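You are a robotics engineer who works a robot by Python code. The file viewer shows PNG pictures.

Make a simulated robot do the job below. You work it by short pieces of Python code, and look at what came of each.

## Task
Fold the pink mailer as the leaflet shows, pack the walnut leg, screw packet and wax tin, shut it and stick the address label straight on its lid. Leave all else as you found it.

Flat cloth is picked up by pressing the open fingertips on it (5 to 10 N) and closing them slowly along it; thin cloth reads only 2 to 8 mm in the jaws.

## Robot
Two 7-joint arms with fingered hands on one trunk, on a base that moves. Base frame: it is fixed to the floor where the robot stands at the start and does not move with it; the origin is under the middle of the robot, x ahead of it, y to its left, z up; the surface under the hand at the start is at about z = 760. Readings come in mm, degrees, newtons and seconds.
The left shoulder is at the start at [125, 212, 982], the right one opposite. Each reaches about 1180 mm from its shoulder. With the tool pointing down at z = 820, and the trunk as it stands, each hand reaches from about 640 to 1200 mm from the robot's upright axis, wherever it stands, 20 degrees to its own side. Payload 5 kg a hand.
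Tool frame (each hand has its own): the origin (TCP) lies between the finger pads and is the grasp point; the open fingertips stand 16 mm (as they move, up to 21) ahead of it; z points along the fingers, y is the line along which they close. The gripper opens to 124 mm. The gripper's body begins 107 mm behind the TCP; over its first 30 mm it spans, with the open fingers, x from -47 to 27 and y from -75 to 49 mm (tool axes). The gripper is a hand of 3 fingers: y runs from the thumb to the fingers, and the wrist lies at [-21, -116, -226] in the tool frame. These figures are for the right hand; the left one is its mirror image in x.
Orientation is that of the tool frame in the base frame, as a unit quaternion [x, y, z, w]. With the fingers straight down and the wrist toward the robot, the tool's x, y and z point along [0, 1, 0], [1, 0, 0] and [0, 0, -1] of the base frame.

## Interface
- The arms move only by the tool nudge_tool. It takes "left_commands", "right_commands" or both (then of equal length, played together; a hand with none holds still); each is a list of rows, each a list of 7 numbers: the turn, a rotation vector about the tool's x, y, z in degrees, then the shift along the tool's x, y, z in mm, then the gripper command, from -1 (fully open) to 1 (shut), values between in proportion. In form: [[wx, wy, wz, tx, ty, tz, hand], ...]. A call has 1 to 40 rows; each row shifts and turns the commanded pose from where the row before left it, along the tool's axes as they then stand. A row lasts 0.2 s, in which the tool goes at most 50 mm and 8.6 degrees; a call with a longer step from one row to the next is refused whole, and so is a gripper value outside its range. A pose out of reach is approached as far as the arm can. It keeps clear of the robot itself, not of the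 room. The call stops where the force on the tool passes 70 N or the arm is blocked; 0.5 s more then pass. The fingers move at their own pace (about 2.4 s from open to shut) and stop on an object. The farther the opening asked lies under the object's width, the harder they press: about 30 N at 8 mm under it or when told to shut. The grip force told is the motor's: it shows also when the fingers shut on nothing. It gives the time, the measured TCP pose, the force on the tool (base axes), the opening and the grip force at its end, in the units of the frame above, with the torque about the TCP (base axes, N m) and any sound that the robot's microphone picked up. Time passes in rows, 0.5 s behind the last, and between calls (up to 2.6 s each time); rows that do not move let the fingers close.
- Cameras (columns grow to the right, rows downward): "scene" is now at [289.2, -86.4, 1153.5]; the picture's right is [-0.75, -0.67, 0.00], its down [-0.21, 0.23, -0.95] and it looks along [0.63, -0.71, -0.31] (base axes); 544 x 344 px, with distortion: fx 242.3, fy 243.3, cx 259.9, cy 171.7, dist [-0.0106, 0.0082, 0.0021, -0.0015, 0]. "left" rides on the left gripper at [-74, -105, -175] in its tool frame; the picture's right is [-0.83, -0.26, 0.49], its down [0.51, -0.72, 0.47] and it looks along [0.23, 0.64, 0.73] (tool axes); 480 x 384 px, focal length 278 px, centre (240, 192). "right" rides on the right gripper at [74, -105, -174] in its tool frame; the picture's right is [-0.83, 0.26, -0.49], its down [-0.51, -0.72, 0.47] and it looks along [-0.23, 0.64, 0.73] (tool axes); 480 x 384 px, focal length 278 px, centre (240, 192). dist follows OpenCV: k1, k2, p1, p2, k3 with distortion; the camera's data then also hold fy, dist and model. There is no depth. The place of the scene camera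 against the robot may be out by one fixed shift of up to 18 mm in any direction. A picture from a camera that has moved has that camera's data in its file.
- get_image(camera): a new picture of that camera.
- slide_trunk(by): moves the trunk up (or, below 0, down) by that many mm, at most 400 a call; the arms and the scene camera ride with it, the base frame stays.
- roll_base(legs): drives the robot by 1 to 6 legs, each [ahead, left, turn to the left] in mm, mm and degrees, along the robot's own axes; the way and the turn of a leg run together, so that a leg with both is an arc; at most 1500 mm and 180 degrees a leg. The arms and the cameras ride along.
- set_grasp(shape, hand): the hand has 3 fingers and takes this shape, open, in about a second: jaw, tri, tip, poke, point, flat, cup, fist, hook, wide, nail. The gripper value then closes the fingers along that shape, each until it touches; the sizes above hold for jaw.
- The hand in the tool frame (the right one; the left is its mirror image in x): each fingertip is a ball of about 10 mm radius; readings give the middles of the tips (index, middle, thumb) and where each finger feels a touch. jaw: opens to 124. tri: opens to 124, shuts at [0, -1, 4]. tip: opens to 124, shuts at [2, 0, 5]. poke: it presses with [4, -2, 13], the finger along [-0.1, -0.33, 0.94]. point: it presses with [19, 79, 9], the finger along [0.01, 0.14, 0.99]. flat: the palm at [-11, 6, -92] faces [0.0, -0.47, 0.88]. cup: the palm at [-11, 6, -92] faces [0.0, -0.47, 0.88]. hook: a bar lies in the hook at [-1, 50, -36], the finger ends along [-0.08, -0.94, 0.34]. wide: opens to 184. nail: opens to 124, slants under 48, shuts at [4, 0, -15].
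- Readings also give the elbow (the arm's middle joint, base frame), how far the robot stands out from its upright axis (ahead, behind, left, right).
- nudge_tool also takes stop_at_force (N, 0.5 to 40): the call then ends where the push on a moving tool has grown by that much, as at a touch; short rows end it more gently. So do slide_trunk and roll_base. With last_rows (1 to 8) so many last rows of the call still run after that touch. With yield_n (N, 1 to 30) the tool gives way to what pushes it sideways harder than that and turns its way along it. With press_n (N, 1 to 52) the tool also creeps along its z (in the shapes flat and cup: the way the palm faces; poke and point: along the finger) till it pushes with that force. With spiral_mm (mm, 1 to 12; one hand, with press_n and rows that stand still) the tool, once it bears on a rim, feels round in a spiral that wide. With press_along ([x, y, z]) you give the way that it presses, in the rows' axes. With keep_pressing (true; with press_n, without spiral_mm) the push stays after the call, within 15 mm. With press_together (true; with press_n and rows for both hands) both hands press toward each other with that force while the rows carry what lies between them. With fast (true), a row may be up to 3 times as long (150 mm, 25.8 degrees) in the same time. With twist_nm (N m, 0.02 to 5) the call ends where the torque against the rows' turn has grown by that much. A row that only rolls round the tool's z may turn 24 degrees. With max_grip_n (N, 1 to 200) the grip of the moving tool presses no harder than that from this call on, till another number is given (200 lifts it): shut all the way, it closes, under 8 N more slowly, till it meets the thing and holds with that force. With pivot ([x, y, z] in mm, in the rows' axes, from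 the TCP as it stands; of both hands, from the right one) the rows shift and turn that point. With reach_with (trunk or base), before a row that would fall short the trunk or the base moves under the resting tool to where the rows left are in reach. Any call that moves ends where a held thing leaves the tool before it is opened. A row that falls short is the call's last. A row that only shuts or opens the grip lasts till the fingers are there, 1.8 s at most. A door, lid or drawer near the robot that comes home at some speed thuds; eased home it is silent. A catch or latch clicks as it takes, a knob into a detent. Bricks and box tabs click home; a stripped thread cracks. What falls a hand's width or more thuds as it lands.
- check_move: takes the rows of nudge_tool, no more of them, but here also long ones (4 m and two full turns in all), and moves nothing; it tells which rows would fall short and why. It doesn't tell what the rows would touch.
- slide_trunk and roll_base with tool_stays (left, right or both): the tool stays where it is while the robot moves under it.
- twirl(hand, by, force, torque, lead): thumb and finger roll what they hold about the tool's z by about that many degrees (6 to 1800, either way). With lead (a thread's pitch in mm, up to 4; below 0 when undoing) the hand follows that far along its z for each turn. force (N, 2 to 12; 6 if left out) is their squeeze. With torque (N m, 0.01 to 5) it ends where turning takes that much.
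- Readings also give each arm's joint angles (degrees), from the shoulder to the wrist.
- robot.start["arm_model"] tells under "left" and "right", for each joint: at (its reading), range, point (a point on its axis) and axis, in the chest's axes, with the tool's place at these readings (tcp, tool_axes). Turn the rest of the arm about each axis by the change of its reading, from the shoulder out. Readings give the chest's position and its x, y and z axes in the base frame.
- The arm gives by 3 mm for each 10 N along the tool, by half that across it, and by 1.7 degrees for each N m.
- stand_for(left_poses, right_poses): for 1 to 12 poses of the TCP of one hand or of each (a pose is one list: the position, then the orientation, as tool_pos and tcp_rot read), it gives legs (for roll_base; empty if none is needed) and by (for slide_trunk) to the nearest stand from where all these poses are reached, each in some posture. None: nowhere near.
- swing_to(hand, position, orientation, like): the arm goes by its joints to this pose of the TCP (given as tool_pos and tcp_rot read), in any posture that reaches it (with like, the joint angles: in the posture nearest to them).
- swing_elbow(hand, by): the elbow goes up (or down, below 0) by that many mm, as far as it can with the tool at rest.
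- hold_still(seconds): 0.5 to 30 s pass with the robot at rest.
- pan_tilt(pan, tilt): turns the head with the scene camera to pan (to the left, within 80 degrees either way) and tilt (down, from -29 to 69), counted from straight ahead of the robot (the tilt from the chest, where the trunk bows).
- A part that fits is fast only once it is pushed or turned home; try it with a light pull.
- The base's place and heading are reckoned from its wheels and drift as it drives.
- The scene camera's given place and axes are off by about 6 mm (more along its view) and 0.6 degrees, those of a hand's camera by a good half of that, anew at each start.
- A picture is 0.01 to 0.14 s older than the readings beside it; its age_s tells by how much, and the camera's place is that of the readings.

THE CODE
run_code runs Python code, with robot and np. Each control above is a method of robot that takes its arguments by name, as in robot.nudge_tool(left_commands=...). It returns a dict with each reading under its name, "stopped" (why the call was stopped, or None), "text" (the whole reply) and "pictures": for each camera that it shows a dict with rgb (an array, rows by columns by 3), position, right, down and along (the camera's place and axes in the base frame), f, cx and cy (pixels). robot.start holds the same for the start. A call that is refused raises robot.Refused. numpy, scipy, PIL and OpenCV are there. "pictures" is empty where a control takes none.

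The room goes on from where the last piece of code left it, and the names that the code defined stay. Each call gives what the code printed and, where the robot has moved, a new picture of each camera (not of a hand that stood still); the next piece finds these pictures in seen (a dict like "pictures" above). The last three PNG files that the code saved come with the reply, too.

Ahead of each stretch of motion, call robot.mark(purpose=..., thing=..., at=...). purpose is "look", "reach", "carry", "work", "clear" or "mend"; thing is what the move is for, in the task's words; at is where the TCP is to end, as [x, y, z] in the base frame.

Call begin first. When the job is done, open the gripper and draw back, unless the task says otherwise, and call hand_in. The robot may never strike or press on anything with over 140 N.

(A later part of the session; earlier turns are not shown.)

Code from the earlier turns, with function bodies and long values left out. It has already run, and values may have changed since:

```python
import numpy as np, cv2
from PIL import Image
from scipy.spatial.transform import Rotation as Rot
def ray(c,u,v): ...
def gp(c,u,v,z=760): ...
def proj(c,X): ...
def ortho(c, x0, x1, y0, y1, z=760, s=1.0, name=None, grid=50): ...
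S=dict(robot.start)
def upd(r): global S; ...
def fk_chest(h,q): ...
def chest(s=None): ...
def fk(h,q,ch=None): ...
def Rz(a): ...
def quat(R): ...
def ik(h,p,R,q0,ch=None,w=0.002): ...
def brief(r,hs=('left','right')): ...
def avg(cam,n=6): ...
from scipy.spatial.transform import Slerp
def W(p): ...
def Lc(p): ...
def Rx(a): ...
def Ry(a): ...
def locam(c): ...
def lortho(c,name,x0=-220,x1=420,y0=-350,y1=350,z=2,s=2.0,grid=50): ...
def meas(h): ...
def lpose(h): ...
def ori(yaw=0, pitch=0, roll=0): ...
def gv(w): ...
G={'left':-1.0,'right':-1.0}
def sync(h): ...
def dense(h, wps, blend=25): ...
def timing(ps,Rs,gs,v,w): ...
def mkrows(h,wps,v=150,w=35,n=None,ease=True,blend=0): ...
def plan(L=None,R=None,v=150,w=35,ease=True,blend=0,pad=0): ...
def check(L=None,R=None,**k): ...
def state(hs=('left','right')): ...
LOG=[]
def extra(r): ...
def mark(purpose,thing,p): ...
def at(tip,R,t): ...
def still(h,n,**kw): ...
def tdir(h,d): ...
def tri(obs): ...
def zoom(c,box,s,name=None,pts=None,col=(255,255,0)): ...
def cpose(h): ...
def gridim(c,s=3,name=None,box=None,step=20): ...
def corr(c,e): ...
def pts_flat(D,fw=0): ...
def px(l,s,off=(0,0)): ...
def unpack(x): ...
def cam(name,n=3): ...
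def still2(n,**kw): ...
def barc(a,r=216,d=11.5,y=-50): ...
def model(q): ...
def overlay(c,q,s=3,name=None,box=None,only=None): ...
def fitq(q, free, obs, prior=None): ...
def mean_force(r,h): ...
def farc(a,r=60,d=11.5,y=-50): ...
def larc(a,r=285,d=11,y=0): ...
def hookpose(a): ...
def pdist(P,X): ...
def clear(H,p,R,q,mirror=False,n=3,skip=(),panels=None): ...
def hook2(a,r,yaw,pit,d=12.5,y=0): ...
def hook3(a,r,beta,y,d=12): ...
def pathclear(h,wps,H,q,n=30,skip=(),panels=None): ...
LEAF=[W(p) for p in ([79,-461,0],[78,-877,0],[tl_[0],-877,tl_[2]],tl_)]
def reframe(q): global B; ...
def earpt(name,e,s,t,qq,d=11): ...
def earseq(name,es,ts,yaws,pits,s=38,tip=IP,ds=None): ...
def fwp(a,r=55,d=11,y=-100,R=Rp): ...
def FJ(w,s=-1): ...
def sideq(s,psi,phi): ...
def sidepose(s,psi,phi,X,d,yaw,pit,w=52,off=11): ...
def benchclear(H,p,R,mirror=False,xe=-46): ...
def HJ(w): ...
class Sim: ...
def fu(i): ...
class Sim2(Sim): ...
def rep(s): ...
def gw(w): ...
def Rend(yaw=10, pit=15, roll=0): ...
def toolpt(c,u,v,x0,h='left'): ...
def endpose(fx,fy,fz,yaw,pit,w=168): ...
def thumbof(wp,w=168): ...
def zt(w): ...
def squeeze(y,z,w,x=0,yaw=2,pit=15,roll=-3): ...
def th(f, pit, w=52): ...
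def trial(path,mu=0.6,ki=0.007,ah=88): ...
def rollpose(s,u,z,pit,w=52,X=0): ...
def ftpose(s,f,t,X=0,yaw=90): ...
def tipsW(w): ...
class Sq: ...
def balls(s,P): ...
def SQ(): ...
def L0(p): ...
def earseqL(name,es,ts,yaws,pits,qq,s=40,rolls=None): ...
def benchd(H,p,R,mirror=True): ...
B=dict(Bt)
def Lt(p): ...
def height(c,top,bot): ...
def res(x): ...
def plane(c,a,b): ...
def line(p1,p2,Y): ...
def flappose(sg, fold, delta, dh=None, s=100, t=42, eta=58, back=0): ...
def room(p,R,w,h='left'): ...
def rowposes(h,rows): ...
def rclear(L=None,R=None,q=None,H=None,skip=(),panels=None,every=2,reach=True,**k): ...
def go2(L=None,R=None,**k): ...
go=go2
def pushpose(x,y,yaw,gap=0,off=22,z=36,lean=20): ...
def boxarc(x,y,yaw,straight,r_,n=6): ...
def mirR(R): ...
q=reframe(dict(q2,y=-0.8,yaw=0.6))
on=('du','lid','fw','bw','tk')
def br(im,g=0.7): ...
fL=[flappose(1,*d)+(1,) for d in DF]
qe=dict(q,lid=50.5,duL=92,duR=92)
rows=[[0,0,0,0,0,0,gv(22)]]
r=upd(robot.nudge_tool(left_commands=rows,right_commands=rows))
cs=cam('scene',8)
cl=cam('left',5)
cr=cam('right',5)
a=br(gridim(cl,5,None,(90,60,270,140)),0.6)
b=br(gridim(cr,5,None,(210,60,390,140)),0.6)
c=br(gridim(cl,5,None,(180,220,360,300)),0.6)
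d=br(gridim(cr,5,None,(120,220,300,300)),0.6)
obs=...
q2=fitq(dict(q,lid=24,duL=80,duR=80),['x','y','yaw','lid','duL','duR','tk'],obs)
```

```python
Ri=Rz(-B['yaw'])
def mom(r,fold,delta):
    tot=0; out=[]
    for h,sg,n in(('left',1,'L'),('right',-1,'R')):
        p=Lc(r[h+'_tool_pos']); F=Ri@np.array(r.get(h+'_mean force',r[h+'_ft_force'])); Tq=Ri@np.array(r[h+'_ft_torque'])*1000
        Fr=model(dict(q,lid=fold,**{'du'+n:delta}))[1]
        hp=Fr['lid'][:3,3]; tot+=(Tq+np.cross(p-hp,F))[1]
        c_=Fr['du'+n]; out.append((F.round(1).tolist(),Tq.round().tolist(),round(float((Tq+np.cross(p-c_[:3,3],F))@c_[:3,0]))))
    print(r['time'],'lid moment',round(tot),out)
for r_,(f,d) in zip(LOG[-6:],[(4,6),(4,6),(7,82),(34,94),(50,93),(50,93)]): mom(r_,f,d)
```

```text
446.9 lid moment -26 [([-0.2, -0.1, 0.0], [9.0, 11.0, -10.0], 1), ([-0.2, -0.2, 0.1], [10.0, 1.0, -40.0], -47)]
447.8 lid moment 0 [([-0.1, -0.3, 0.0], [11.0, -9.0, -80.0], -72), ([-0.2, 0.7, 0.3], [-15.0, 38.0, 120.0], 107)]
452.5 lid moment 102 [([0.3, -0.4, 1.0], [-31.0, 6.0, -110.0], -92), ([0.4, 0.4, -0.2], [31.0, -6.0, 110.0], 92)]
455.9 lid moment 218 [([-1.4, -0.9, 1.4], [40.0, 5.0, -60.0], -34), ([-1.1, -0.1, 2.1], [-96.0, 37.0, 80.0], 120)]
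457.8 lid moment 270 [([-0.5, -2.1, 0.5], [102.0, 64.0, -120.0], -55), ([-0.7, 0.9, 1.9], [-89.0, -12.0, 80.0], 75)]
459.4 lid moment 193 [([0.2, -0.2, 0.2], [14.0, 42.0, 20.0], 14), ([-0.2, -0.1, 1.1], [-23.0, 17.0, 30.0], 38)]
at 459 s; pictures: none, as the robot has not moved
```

```python
q=reframe(dict(q2,x=3.5,y=-0.3,yaw=0.5,tk=-1,lid=26)); print(B)
def tuckpose(fold,tau,th,d=50,Y=35,back=0):
    # pinch on the tuck flap from its free edge, thumb on the outer face
    F=model(dict(q,lid=fold,tk=tau))[1]['tk']; Fh=model(dict(q,lid=fold,tk=th))[1]['tk']
    z=-Fh[:3,0]; y=Fh[:3,2]; R=np.array([np.cross(y,z),y,z]).T
    P=(F@np.array([d+back,Y,0,1]))[:3]
    return (P-R@np.array([2,0,4.5]),R)
def stoppose(gap=0,Y=0,z=52,lean=25,w=80):
    R=Ry(lean)@ori(90-4.6,0,0); y=w/2+10
    mid=(np.array([9,y,4.5])+np.array([0,-y,4]))/2
    return np.array([79+z*0.026+1.3+10.5+gap,Y,z])-R@mid,R
ps,Rs_=stoppose(); print(ps,Rs_[:,2],clear(HJ(80),ps,Rs_,q,n=5))
TF=[(26,-1,14),(27,15,22),(28,35,37),(29,55,52),(30,75,67),(31,90,78),(31,102,87)]
for f,t_,th in TF:
    p_,R_=tuckpose(f,t_,th); print((f,t_,th),p_.round(),R_[:,2].round(2),clear(HJ(3),p_,R_,dict(q,lid=f,tk=t_),mirror=True,n=3,skip=('it','mt','tt')),(p_+R_@np.array([21,-116,-226])).round())
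pl_,Rl_=lpose('left'); pr,Rr=lpose('right')
p1,R1=tuckpose(*TF[0],back=45); p2,R2=tuckpose(*TF[0])
def slerp(Ra,Rb,t): return Slerp([0,1],Rot.from_matrix([Ra,Rb]))(t).as_matrix()
wl=[(pl_+[-55,5,14],Rl_,None),([-105,105,200],slerp(Rl_,R1,0.4),None),([-70,55,295],slerp(Rl_,R1,0.85),None),(p1,R1,gv(26))]
wr4=[(pr+[-45,-8,10],Rr,None),([-75,-200,135],slerp(Rr,Rs_,0.25),gv(30)),([60,-250,120],slerp(Rr,Rs_,0.6),gv(50)),([150,-150,85],slerp(Rr,Rs_,0.9),gv(80)),(ps+[30,-20,8],Rs_,gv(80)),(ps+[12,0,0],Rs_,gv(80))]
rclear(L=wl,R=wr4,q=q,v=140,w=36,blend=0.25)
```

```text
{'o': array([ 569.89190999, -919.35161864,  760.3       ]), 'yaw': -7.300000000000001}
[98.01337568 -0.36089516 53.95615179] [-0.42261826  0.         -0.90630779] [(0, 'it', 'bw'), (1, 'tt', 'bw'), (7, 'i1', 'bw'), (7, 'tk', 'bw'), (20, 'i2', 'lid')]
(26, -1, 14) [ -5.  37. 266.] [ 0.62 -0.   -0.78] [(17, 'tk', 'tk'), (27, 'i1', 'tk'), (27, 'm1', 'tk')] [-55.  16. 515.]
(27, 15, 22) [-21.  37. 256.] [ 0.74 -0.   -0.68] [(19, 'tk', 'tk'), (26, 'i1', 'tk'), (26, 'm1', 'tk')] [-109.   16.  494.]
(28, 35, 37) [-35.  37. 240.] [ 0.89 -0.   -0.45] [(20, 'tk', 'tk'), (25, 'i1', 'tk'), (25, 'm1', 'tk')] [-186.   16.  444.]
(29, 55, 52) [-44.  37. 220.] [ 0.98 -0.   -0.18] [(22, 'tk', 'tk'), (23, 'i1', 'tk'), (23, 'm1', 'tk')] [-245.   16.  375.]
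(30, 75, 67) [-45.  37. 199.] [ 1.  -0.   0.1] [(22, 'i1', 'tk'), (22, 'm1', 'tk'), (24, 'tk', 'tk')] [-281.   16.  293.]
(31, 90, 78) [-42.  37. 184.] [ 0.95 -0.    0.3 ] [(21, 'i1', 'tk'), (21, 'm1', 'tk'), (25, 'tk', 'tk')] [-293.   16.  227.]
(31, 102, 87) [-36.  37. 175.] [ 0.89 -0.    0.45] [(11, 'imcp', 'fw'), (11, 'mmcp', 'fw'), (20, 'i1', 'tk')] [-290.   16.  178.]
left 23 rows; min box (18, 'tt', 'stL') leaflet 516 bench 22
    19tt/stL 25tt/soL 32tt/soL 40it/fw 48it/fw 50tt/duL 51tt/duL 53tt/duL 57tt/duL 62tt/duL 67tt/duL 73tt/duL 76tt/tk 67tt/tk 57tt/tk 50tt/tk 43tt/tk 40tt/tk 36tt/tk 31tt/tk 26tt/tk 26mt/tk 19mt/tk
right 23 rows; min box (12, 'it', 'bw') leaflet 117 bench 22
    19tt/stR 27mt/duR 27mt/duR 28mt/duR 28m1/duR 28m1/duR 25m2/duR 18i2/duR 24i2/duR 38i2/duR 45i2/duR 42i2/duR 35i2/lid 32it/soR 32it/bw 42it/lid 48it/lid 47it/bw 42tt/bw 36tt/bw 30tt/bw 21it/bw 12it/bw
left hand would fall short: row 4, 5, 6, 7, 8, 9, 10, 11, 12, 13, 14, 15, 16, 17, 18, 19, 20 (row 4: joint 4 at its end (1 is at the shoulder); short by 12.0 mm and 5.0 degrees; another posture of the arm reaches the last pose; with reach_with the robot looks for a place from which the rows are in reach)
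right hand would fall short: row 4, 5 (row 4: joint 4 at its end (1 is at the shoulder); short by 15.0 mm and 5.0 degrees; another posture of the arm reaches the last pose; with reach_with the robot looks for a place from which the rows are in reach)
left fingertips at the last pose, as now bent (base frame): [[540.0, -869.0, 1050.0], [537.0, -893.0, 1049.0], [571.0, -881.0, 1078.0]]
right fingertips at the last pose, as now bent (base frame): [[674.0, -914.0, 811.0], [694.0, -917.0, 801.0], [673.0, -956.0, 811.0]]
at 459 s; pictures: scene
```

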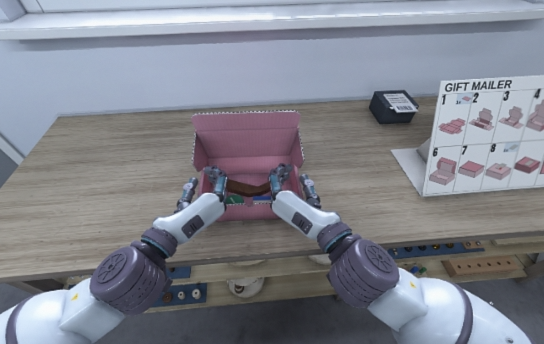

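```python
import functools
tp=functools.partial(tuckpose,Y=0)
p1,R1=tp(*TF[0],back=40); p2,R2=tp(*TF[0])
wl=[(pl_+[-24,0,12],Rl_,None),([-62,95,190],slerp(Rl_,R1,0.35),None),([-55,45,280],slerp(Rl_,R1,0.8),None),(p1,R1,gv(26))]
wr4=[(pr+[-26,-10,8],Rr,None),([-66,-215,135],slerp(Rr,Rs_,0.2),gv(30)),([55,-262,120],slerp(Rr,Rs_,0.55),gv(50)),([150,-160,85],slerp(Rr,Rs_,0.9),gv(80)),(ps+[30,-20,8],Rs_,gv(80)),(ps+[12,0,0],Rs_,gv(80))]
rclear(L=wl,R=wr4,q=q,v=140,w=36,blend=0.2)
check(L=wl+[(p2,R2,None)]+[tp(*t)+(None,) for t in TF[1:]],v=200,w=40)
```

```text
left 22 rows; min box (14, 'tt', 'duL') leaflet 482 bench 23
    21tt/soL 26mt/duL 25tt/duL 20tt/duL 16tt/duL 14tt/duL 18tt/duL 25tt/duL 33tt/duL 41tt/duL 48tt/tk 42tt/tk 35tk/tk 30tt/tk 24tt/tk 19tt/tk 17tt/tk 15tt/tk 14tt/tk 15tt/tk 19mt/tk 16mt/tk
right 22 rows; min box (12, 'it', 'bw') leaflet 113 bench 22
    20mt/duR 14mt/duR 18m1/duR 24m1/duR 36m1/duR 34m2/duR 30i2/duR 38i2/duR 51i2/duR 58i2/duR 51i2/lid 40i2/duR 37i1/soR 35it/soR 45it/lid 50it/lid 46it/bw 42it/bw 36tt/bw 31tt/bw 21it/bw 12it/bw
left hand would fall short: row 4, 5, 6, 7, 8, 9, 10, 11, 12, 13, 14, 15, 16, 17 (row 4: joint 4 at its end (1 is at the shoulder); short by 7.0 mm and 3.0 degrees; another posture of the arm reaches the last pose; with reach_with the robot looks for a place from which the rows are in reach)
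left fingertips at the last pose, as now bent (base frame): [[538.0, -904.0, 1046.0], [534.0, -928.0, 1045.0], [568.0, -917.0, 1073.0]]
right fingertips at the last pose, as now bent (base frame): [[674.0, -914.0, 811.0], [695.0, -917.0, 801.0], [674.0, -956.0, 811.0]]
27 rows: left hand would fall short: row 3, 4, 5, 6, 7, 8, 9, 10, 11, 12, 13, 25, 26, 27 (row 3: joint 4 at its end (1 is at the shoulder); short by 8.0 mm and 4.0 degrees; another posture of the arm reaches the last pose; with reach_with the robot looks for a place from which the rows are in reach)
left fingertips at the last pose, as now bent (base frame): [[548.0, -906.0, 919.0], [546.0, -930.0, 918.0], [527.0, -911.0, 956.0]]
at 459 s; pictures: scene
```

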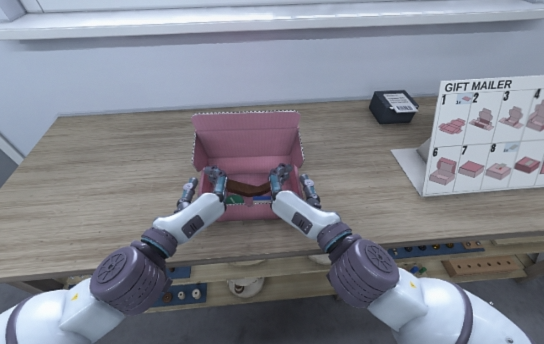

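```python
def sh(wps,d): return [(np.array(w[0],float)+d,)+tuple(w[1:]) for w in wps]
for back in (70,100):
    d=np.array([back,0,0.])
    wl=[([-100,95,190],slerp(Rl_,R1,0.35),None),([-70,45,285],slerp(Rl_,R1,0.8),None),(p1,R1,gv(26))]
    print(back); 
    check(L=sh(wl,d),v=140,w=36)
    check(L=sh(wl+[(p2,R2,None)]+[tp(*t)+(None,) for t in TF[1:]],d),v=200,w=36)
print([ (j['range']) for j in robot.start['arm_model']['left']['joints']] if 'joints' in robot.start['arm_model']['left'] else robot.start['arm_model']['left'])
```

```text
70
17 rows: every row is in reach
left fingertips at the last pose, as now bent (base frame): [[607.0, -914.0, 1045.0], [603.0, -937.0, 1044.0], [637.0, -926.0, 1073.0]]
29 rows: every row is in reach
left fingertips at the last pose, as now bent (base frame): [[618.0, -915.0, 919.0], [615.0, -939.0, 918.0], [597.0, -920.0, 956.0]]
100
17 rows: every row is in reach
left fingertips at the last pose, as now bent (base frame): [[637.0, -918.0, 1045.0], [633.0, -941.0, 1044.0], [667.0, -930.0, 1073.0]]
29 rows: every row is in reach
left fingertips at the last pose, as now bent (base frame): [[648.0, -919.0, 919.0], [645.0, -943.0, 918.0], [626.0, -924.0, 955.0]]
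{'at': [122.85, 2.44, -49.09, 89.16, 37.36, -115.17, 56.46], 'range': [[-66.0, 170.0], [-23.0, 147.0], [-147.0, 147.0], [2.0, 144.0], [-164.0, 164.0], [-115.0, 115.0], [-172.0, 172.0]], 'point': [[20.0, 127.9, 0.0], [20.0, 211.7, 0.0], [140.5, 217.8, 77.8], [409.7, 205.0, 279.7], [395.4, 100.3, 380.2], [300.6, -126.2, 553.0], [354.4, -126.2, 541.9]], 'axis': [[0.0, -1.0, 0.0], [-0.5425, 0.0, 0.8401], [-0.8393, -0.0426, -0.542], [0.4333, -0.6543, -0.6197], [0.3158, 0.7543, -0.5756], [-0.1678, -0.5527, -0.8163], [-0.9795, 0.0, 0.2013]], 'slides': [False, False, False, False, False, False, False], 'tcp': [536.5, -147.6, 460.3], 'tool_axes': [[-0.0001, 1.0, -0.0001], [0.7503, 0.0001, 0.6611], [0.6611, -0.0001, -0.7503]]}
at 459 s; pictures: scene
```

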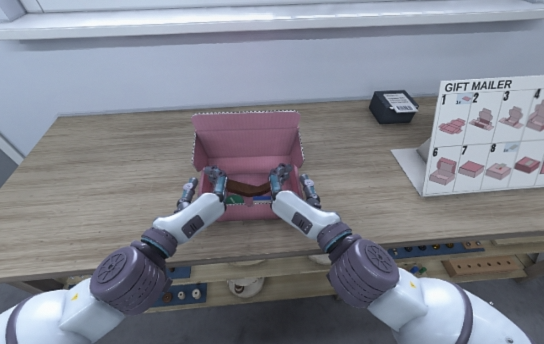

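```python
d=np.array([70,0,0.])
for b in range(0,71,14): print(b,clear(HJ(23),pl_-[b,0,0],Rl_,q,mirror=True,n=1),clear(HJ(24),pr-[b,0,0],Rr,q,n=1))
wr4=[([-85,-215,135],slerp(Rr,Rs_,0.2),gv(30)),([55,-262,120],slerp(Rr,Rs_,0.55),gv(50)),([150,-160,85],slerp(Rr,Rs_,0.9),gv(80)),(ps+[30,-20,8],Rs_,gv(80)),(ps,Rs_,gv(80))]
check(R=sh(wr4,d),v=140,w=36)
def cgrip(fold,tau,dc=58,sf=105,Y=0,lift=0):
    # fingertips on the tuck's outer face, thumb over the lid
    F=model(dict(q,lid=fold,tk=tau))[1]
    A=(F['tk']@np.array([dc,Y,-11.3,1]))[:3]; Tt=(F['lid']@np.array([sf,Y,-12.3-lift,1]))[:3]
    y=A-Tt; L_=np.linalg.norm(y); y/=L_; x=np.array([0,-1,0.]); z=np.cross(x,y); R=np.array([x,y,z]).T
    return ((A+Tt)/2-R@np.array([3.5,0,4.5]),R,gv(L_-21))
for a in [(30,50,58,105,0,8),(45,75),(52,90),(60,102),(68,102,52)]:
    p_,R_,g_=cgrip(*a); print(a,p_.round(),R_[:,2].round(2),round((1-g_)*62),clear(HJ((1-g_)*62),p_,R_,dict(q,lid=a[0],tk=a[1]),mirror=True,n=3,skip=('it','mt','tt')))
check(L=sh(wl+[cgrip(*a) for a in [(30,50,58,105,0,8),(45,75),(52,90),(60,102),(68,102,52),(88,90,20)]],d),v=200,w=36)
```

```text
0 [(15, 'tt', 'duL')] [(15, 'tt', 'duR')]
14 [(16, 'tt', 'soL')] [(16, 'tt', 'stR')]
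28 [(16, 'tt', 'soL')] [(16, 'tt', 'stR')]
42 [(16, 'tt', 'soL')] [(16, 'tt', 'stR')]
56 [(16, 'tt', 'soL')] [(16, 'tt', 'soR')]
70 [(20, 'it', 'fw')] [(20, 'it', 'fw')]
22 rows: every row is in reach
right fingertips at the last pose, as now bent (base frame): [[732.0, -921.0, 811.0], [753.0, -924.0, 801.0], [731.0, -964.0, 811.0]]
(30, 50, 58, 105, 0, 8) [  3.   4. 210.] [-0.5  -0.   -0.87] 89 [(18, 'i1', 'tk'), (18, 'm1', 'tk'), (33, 'tk', 'lid')]
(45, 75) [-31.   4. 170.] [-0.09 -0.   -1.  ] 78 [(20, 'i1', 'tk'), (20, 'm1', 'tk'), (24, 'tk', 'lid')]
(52, 90) [-38.   4. 149.] [ 0.18  0.   -0.98] 71 [(20, 'i1', 'tk'), (20, 'm1', 'tk'), (24, 'tk', 'lid')]
(60, 102) [-43.   4. 128.] [ 0.42  0.   -0.91] 64 [(21, 'i1', 'tk'), (21, 'm1', 'tk'), (23, 'tk', 'lid')]
(68, 102, 52) [-48.   4. 114.] [ 0.5   0.   -0.86] 60 [(16, 'i1', 'fw'), (16, 'm1', 'fw'), (24, 'tk', 'lid')]
37 rows: left hand would fall short: row 26 (row 26: joint 5, 6 at its end (1 is at the shoulder); short by 8.0 mm and 6.0 degrees; another posture of the arm reaches the last pose; with reach_with the robot looks for a place from which the rows are in reach)
left fingertips at the last pose, as now bent (base frame): [[569.0, -906.0, 832.0], [565.0, -930.0, 831.0], [605.0, -919.0, 851.0]]
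at 459 s; pictures: scene
```

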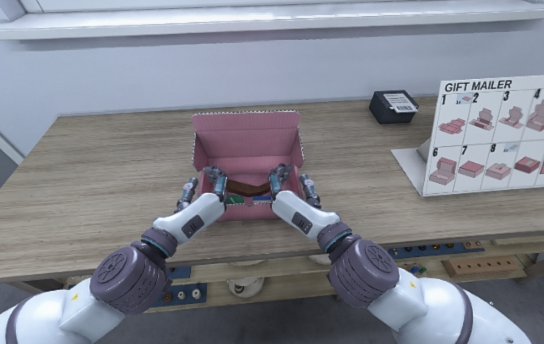

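```python
mark('clear','dust flaps',pl_-[70,0,0])
r=upd(robot.roll_base(legs=[[-70,0,0]])); LOG.append(r)
for h in('left','right'):
    sync(h)
state(); extra(r); print([l for l in r['text'].split('\n') if l.startswith('robot x')])
cs=cam('scene',6); cl=cam('left',4); cr=cam('right',4); overlay(cs,q,8,'s.png',box=(180,90,315,220),only=on); overlay(cl,q,2,'l.png',only=on+('so',)); overlay(cr,q,2,'r.png',only=on+('so',));
```

```text
left: p=[-98.5, 115.1, 108.6] z=[0.97, 0.15, -0.18] y=[0.19, -0.95, 0.23] F=[-0.8, -0.0, 0.3] w=22.9 gf=0.1
   tips=[[-90.7, 93.9, 104.8], [-87.1, 99.7, 127.2], [-99.4, 136.5, 102.0]] J=[29, 48, -33, 137, -33, -31, -5] el=[-599.0, 549.0, 90.0]
right: p=[-99.5, -107.5, 107.5] z=[0.97, -0.17, -0.17] y=[0.21, 0.95, 0.23] F=[0.7, -0.4, 0.3] w=23.9 gf=0.1
   tips=[[-92.1, -87.2, 103.4], [-87.9, -92.7, 126.0], [-101.7, -129.5, 102.0]] J=[34, 43, -39, 136, -30, -33, -11] el=[-608.0, -530.0, 62.0]
['robot x, y, heading: [-142.3, -829.4, -9.2]']
at 461 s; pictures: scene, right, left, s.png, l.png, r.png
```

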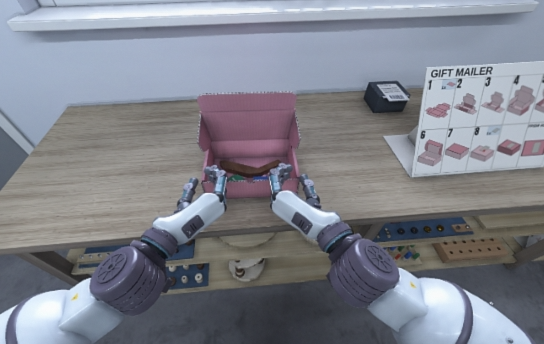

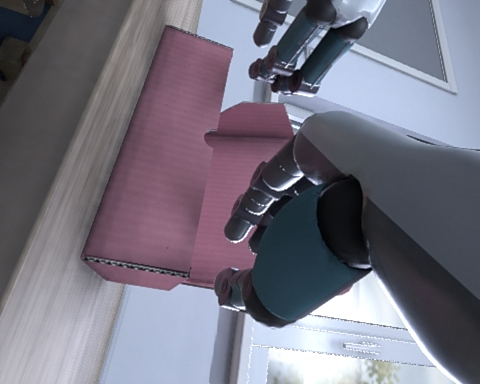

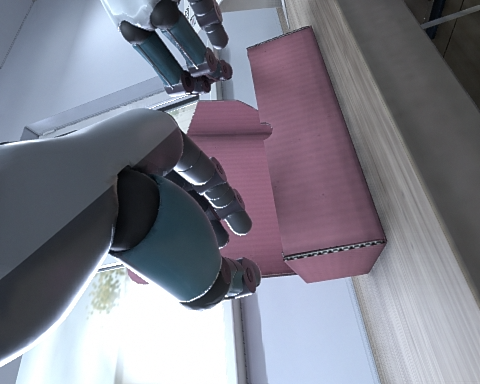

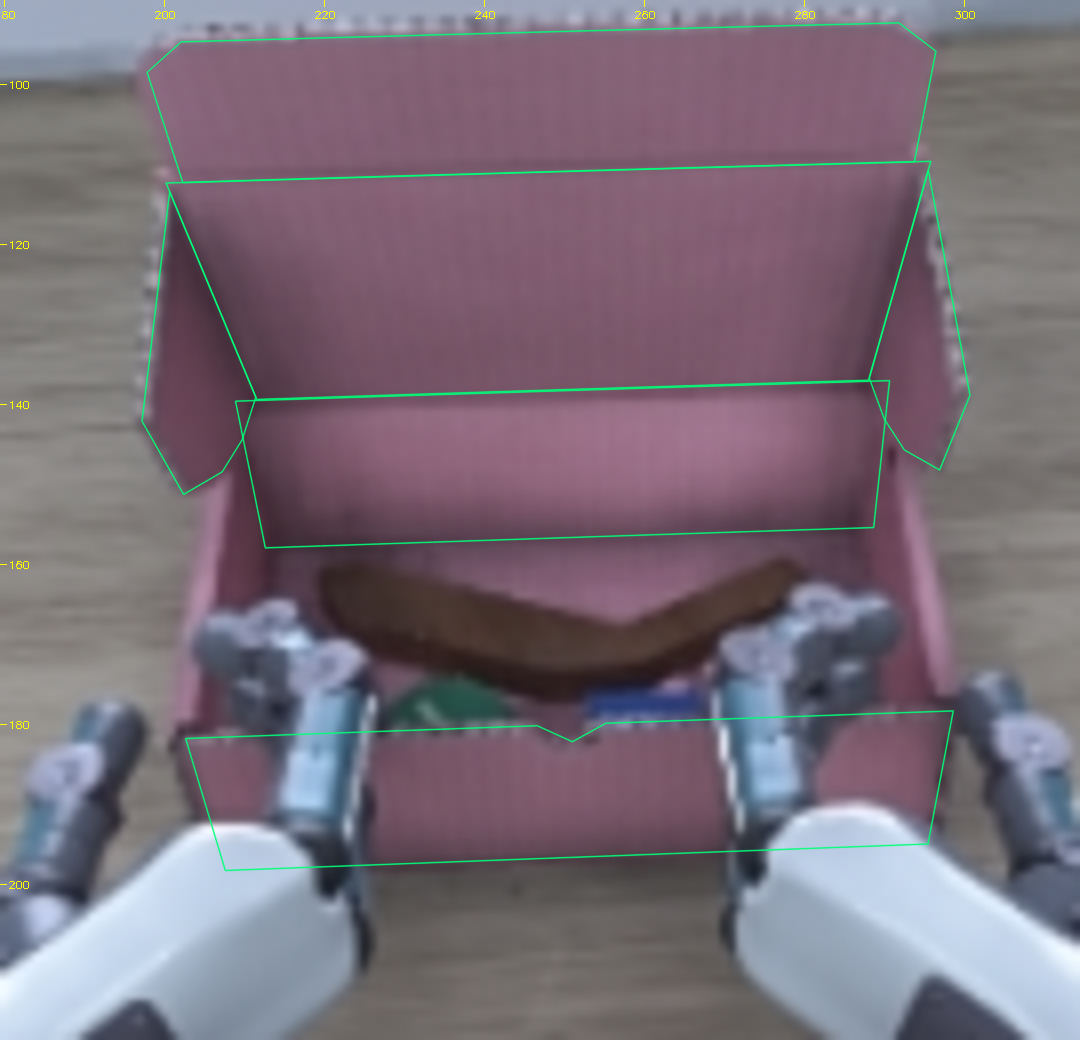

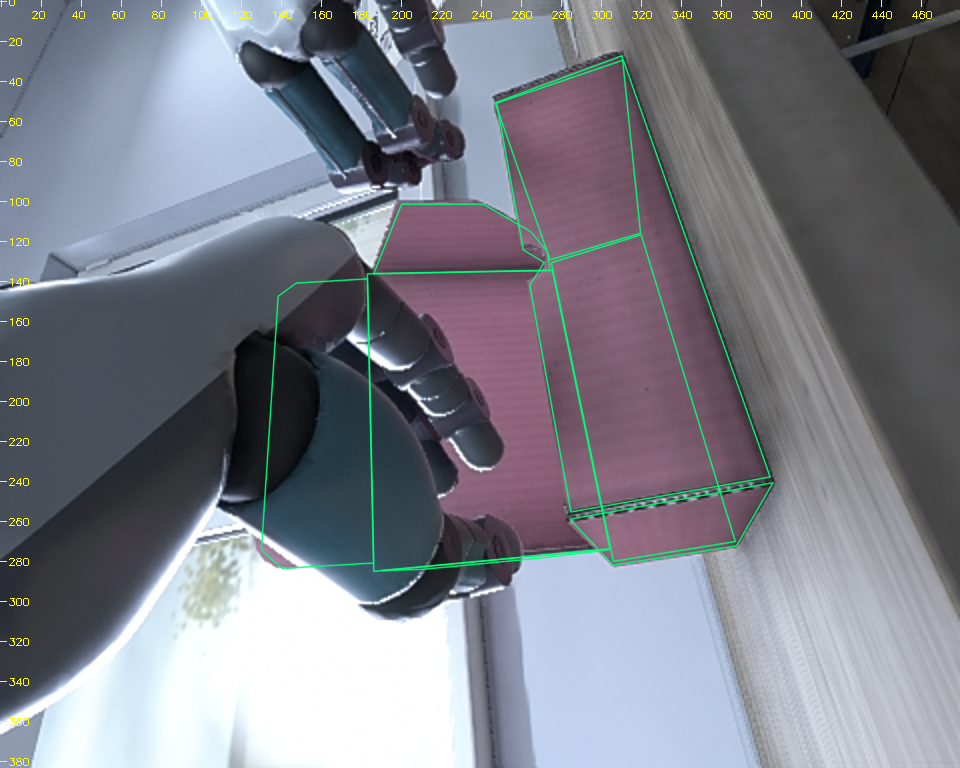

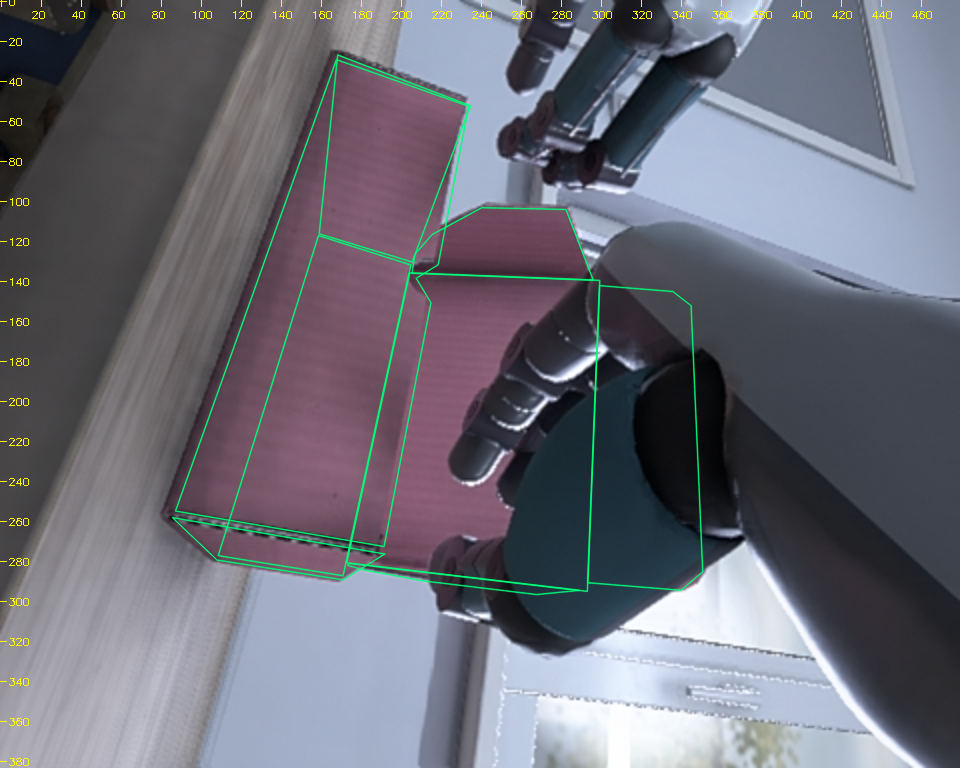

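```python
q['lid']=25.2
TF[0]=(25.2,-1,12)
pl_,Rl_=lpose('left'); pr,Rr=lpose('right')
p1,R1=tp(*TF[0],back=42); p2,R2=tp(*TF[0])
wl=[([-100,95,195],slerp(Rl_,R1,0.35),None),([-68,42,290],slerp(Rl_,R1,0.8),None),(p1,R1,gv(28))]
wr4=[([-88,-215,135],slerp(Rr,Rs_,0.2),gv(30)),([55,-262,120],slerp(Rr,Rs_,0.55),gv(50)),([150,-160,85],slerp(Rr,Rs_,0.9),gv(80)),(ps+[32,-20,8],Rs_,gv(80)),(ps+[12,0,0],Rs_,gv(80))]
rclear(L=wl,R=wr4,q=q,v=140,w=36,blend=0.2)
```

```text
left 22 rows; min box (19, 'mt', 'tk') leaflet 482 bench 26
    24it/fw 34it/fw 44it/fw 54it/fw 56tt/duL 56tt/duL 58tt/duL 62tt/duL 67tt/duL 73tt/duL 71tt/tk 63tt/tk 55tt/tk 48tt/tk 42tt/tk 38tt/tk 34tt/tk 29tt/tk 23tt/tk 21tt/tk 23mt/tk 19mt/tk
right 22 rows; min box (12, 'it', 'bw') leaflet 113 bench 24
    21it/fw 26it/soR 38it/soR 51m1/duR 50m1/duR 39m2/duR 34i2/duR 40i2/duR 53i2/duR 57i2/duR 49i2/lid 39i2/lid 36it/soR 36it/bw 46it/lid 50it/lid 46it/bw 42it/bw 37tt/bw 32tt/bw 22it/bw 12it/bw
every row is in reach
left fingertips at the last pose, as now bent (base frame): [[536.0, -905.0, 1050.0], [533.0, -929.0, 1050.0], [569.0, -918.0, 1077.0]]
right fingertips at the last pose, as now bent (base frame): [[672.0, -912.0, 814.0], [693.0, -915.0, 804.0], [672.0, -955.0, 814.0]]
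at 461 s; pictures: scene
```

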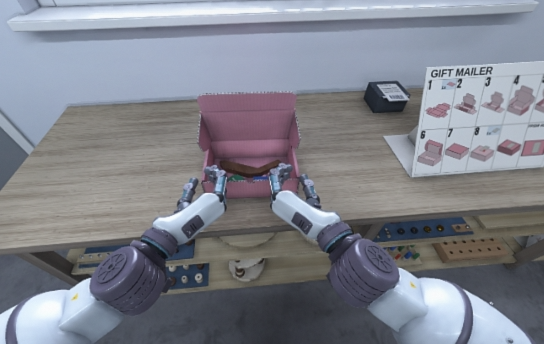

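```python
def stoppose(gap=0,Y=-20,z=42,lean=18,w=70,pitch=32):
    y=w/2+10; a=np.array([9,y,4.5]); b=np.array([0,-y,4])
    best=None
    for dy in np.arange(-15,15,0.2):
        R=Rz(dy)@Ry(lean)@ori(90,pitch,0); A=R@a; Bq=R@b
        e=abs((A[0]-10-0.026*A[2])-(Bq[0]-11-0.026*Bq[2]))
        if best is None or e<best[0]: best=(e,R)
    R=best[1]
    return np.array([79+z*0.026+1.3+10.5+gap,Y,z])-R@((a+b)/2),R
ps,Rs_=stoppose(); print(ps,Rs_[:,2],clear(HJ(70),ps,Rs_,q,n=5),[(ps+Rs_@np.array(HJ(70)[k][0])).round() for k in('it','tt','wr','cam')])
def shoulder(h):
    c=np.array(S['chest position']); ax=np.array(S['chest axes']); return Lc(c+ax.T@np.array([20,211.7 if h=='left' else -211.7,0]))
def ballclear(h,wps,q,out=(20,60),**k):
    rows=plan(**{'L' if h=='left' else 'R':wps},**k)[h][0]; s_=shoulder(h); sg=1 if h=='left' else -1; res=[]
    for p,R,_ in rowposes(h,rows)[1::2]:
        w_=p+R@np.array([21*sg,-116,-226]); D=np.linalg.norm(w_-s_); u=(w_-s_)/D
        a=(480**2-450**2+D*D)/(2*D); hh=np.sqrt(max(480**2-a*a,0))
        dn=np.array([0,0,-1.]); dn-=u*(dn@u); dn/=np.linalg.norm(dn); ou=np.cross(u,dn); ou*=np.sign(ou[1]*sg)
        v=[]
        for o in out:
            e=s_+u*a+hh*(dn*np.cos(np.radians(o))+ou*np.sin(np.radians(o))); c=w_+(e-w_)*190/450
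            v.append((min(pdist(P,c) for P in model(q)[0].values())-82,pdist(np.array(LEAF),W(c))-82,c[2]-82))
        res.append(np.min(v,0))
    print(h,'forearm box/leaflet/bench',np.min(res,0).round(),'end',res[-1].round())
Rm=Ry(12)@ori(70,20,0)
wr4=[([-88,-205,135],slerp(Rr,Rm,0.3),gv(30)),([50,-232,115],slerp(Rr,Rm,0.8),gv(40)),([145,-165,80],slerp(Rm,Rs_,0.6),gv(70)),(ps+[34,-25,8],Rs_,gv(70)),(ps+[12,0,0],Rs_,gv(70))]
rclear(R=wr4,q=q,v=140,w=36,blend=0.2); ballclear('right',wr4,q,v=140,w=36,blend=0.2); ballclear('left',wl,q,v=140,w=36,blend=0.2); print(shoulder('right'))
```

```text
[ 97.442402   -21.831734    44.03722561] [-0.30194381  0.50825237 -0.80654167] [(0, 'it', 'bw'), (1, 'tt', 'bw'), (3, 'tk', 'bw'), (7, 'i1', 'lid'), (12, 'tm', 'bw')] [array([92., 18., 66.]), array([ 92., -58.,  18.]), array([ 174., -235.,  161.]), array([  69., -206.,  154.])]
right 21 rows; min box (12, 'it', 'bw') leaflet 36 bench 7
    21it/fw 28it/soR 40it/soR 46m1/duR 42m1/duR 34i2/duR 23i2/duR 29i2/duR 39i2/duR 48i2/duR 49i2/duR 44i1/lid 38it/soR 43it/bw 50it/lid 50it/lid 42tt/soR 37tt/bw 32tt/bw 21it/bw 12it/bw
every row is in reach
right fingertips at the last pose, as now bent (base frame): [[669.0, -935.0, 814.0], [691.0, -935.0, 807.0], [669.0, -972.0, 792.0]]
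right forearm box/leaflet/bench [47. 49. -5.] end [ 47. 119.  69.]
left forearm box/leaflet/bench [ 84. 532.  -2.] end [ 84. 532. 316.]
[-643.07789233 -216.02287789  420.648     ]
at 461 s; pictures: scene
```

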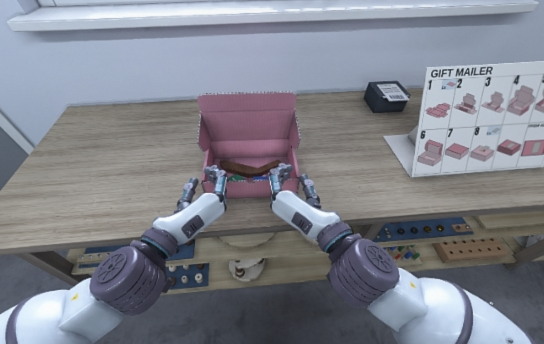

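```python
Rm=Ry(12)@ori(68,13,0)
ps,Rs_=stoppose(z=44)
wr4=[([-88,-205,135],slerp(Rr,Rm,0.3),gv(30)),([48,-236,115],slerp(Rr,Rm,0.8),gv(40)),([145,-165,80],slerp(Rm,Rs_,0.55),gv(70)),(ps+[34,-25,8],Rs_,gv(70)),(ps+[12,0,0],Rs_,gv(70))]
rclear(L=wl,R=wr4,q=q,v=130,w=34,blend=0.2,reach=False)
mark('reach','tuck flap',p2)
r=go(L=wl,R=wr4,v=130,w=34,blend=0.2,pad=1)
cs=cam('scene',4); cl=cam('left',4); cr=cam('right',4); overlay(cs,q,5,'s.png',box=(170,50,380,230),only=on); overlay(cl,q,2,'l.png',only=on); overlay(cr,q,2,'r.png',only=on+('so',));
```

```text
left 23 rows; min box (19, 'mt', 'tk') leaflet 482 bench 26
    24it/fw 33it/fw 43it/fw 53it/fw 56tt/duL 56tt/duL 58tt/duL 61tt/duL 65tt/duL 70tt/duL 75tt/tk 67tt/tk 60tt/tk 52tt/tk 45tt/tk 41tt/tk 37tt/tk 34tt/tk 28tt/tk 23tt/tk 21tt/tk 23mt/tk 19mt/tk
right 23 rows; min box (12, 'it', 'bw') leaflet 48 bench 9
    21it/fw 27it/soR 36it/soR 45m1/duR 43m1/duR 36m2/duR 25i2/duR 22i2/duR 31i2/duR 41i2/duR 48i2/duR 47i2/lid 44i1/duR 37it/soR 39it/soR 48it/bw 52it/lid 48it/lid 39tt/soR 36tt/bw 32tt/bw 20it/bw 12it/bw
left err [-3.   1.   0.1] ang 0.2
right err [-1.7  1.4 -0.8] ang 0.5
t 466.2 stopped None
left: p=[-21.7, 3.0, 305.7] z=[0.58, -0.0, -0.81] y=[-0.81, -0.0, -0.58] F=[0.2, 0.0, 1.3] w=27.7 gf=0.1
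   tips=[[-36.9, 10.8, 288.1], [-37.9, -12.8, 287.7], [0.9, 4.0, 317.7]] J=[125, 29, -78, 103, 98, -103, -103] el=[-189.0, 394.0, 457.0]
right: p=[107.8, -20.4, 45.2] z=[-0.31, 0.5, -0.81] y=[0.1, 0.86, 0.5] F=[-0.1, 0.3, 0.3] w=69.4 gf=0.0
   tips=[[101.7, 19.6, 66.0], [126.8, 21.2, 58.0], [101.8, -57.9, 19.2]] J=[90, 18, -52, 49, 120, -82, -69] el=[-243.0, -351.0, 196.0]
  >> left joints allow a turn about the tool's z of: [100.0, -200.0]
  >> right joints allow a turn about the tool's z of: [220.0, -30.0]
at 466 s; pictures: scene, right, left, s.png, l.png, r.png
```

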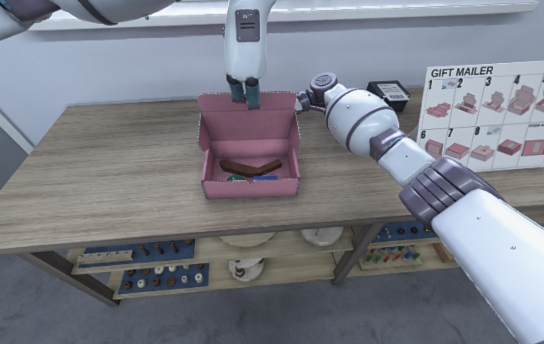

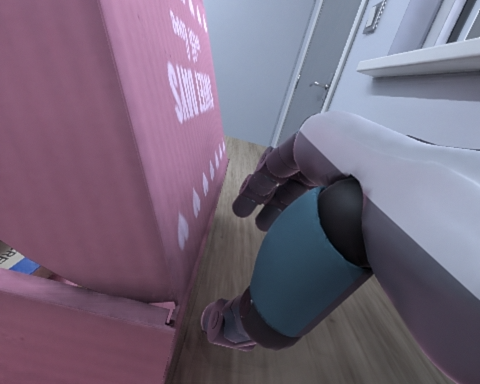

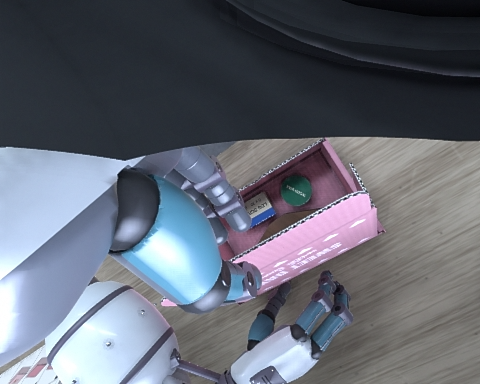

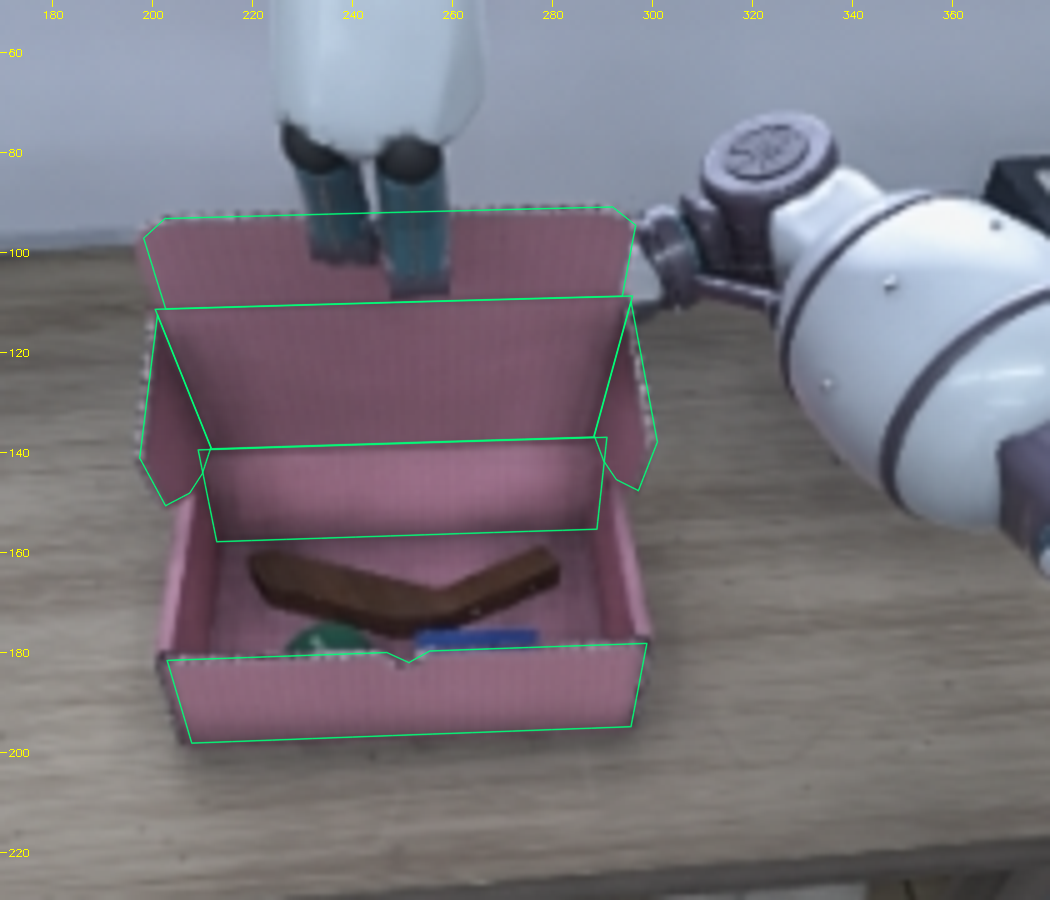

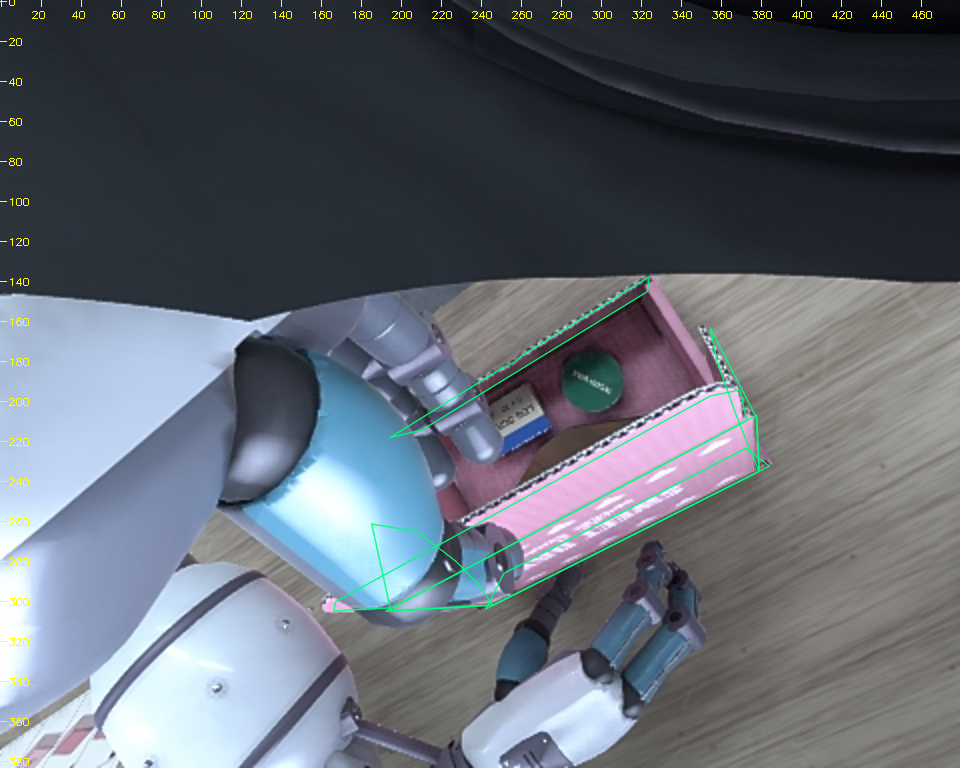

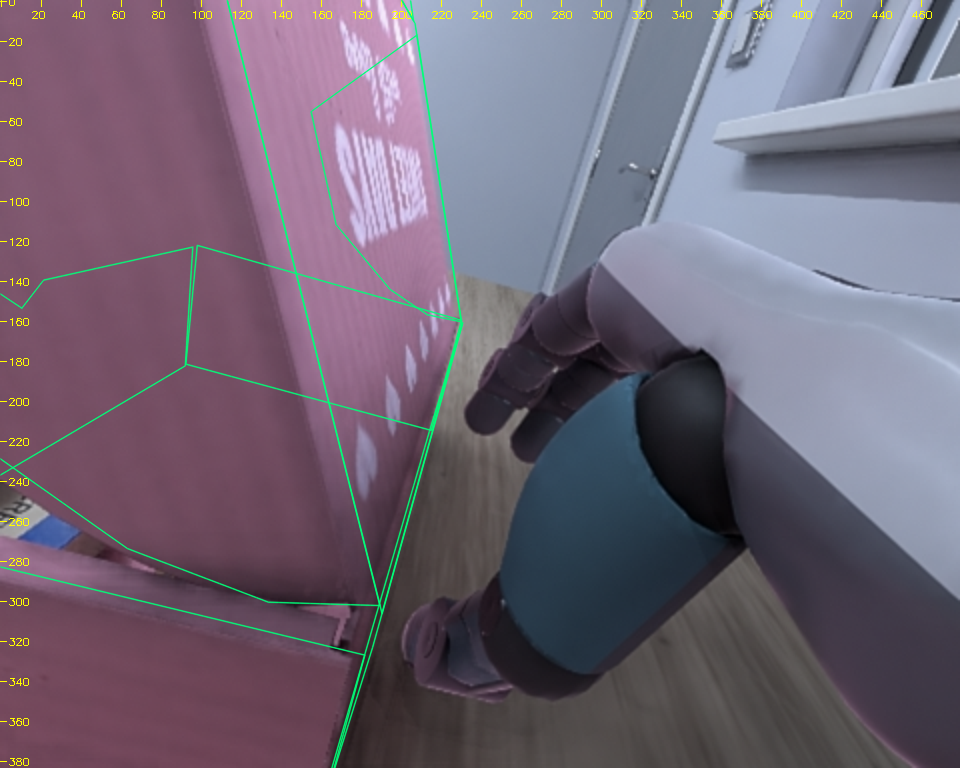

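```python
overlay(cl,q,6,'l.png',box=(220,130,400,310),only=on+('so',)); 
Image.fromarray(br(overlay(cr,q,5,None,box=(100,140,280,384),only=on+('so',)),0.6)).save('r.png')
```

```text
at 466 s; pictures: l.png, r.png
```

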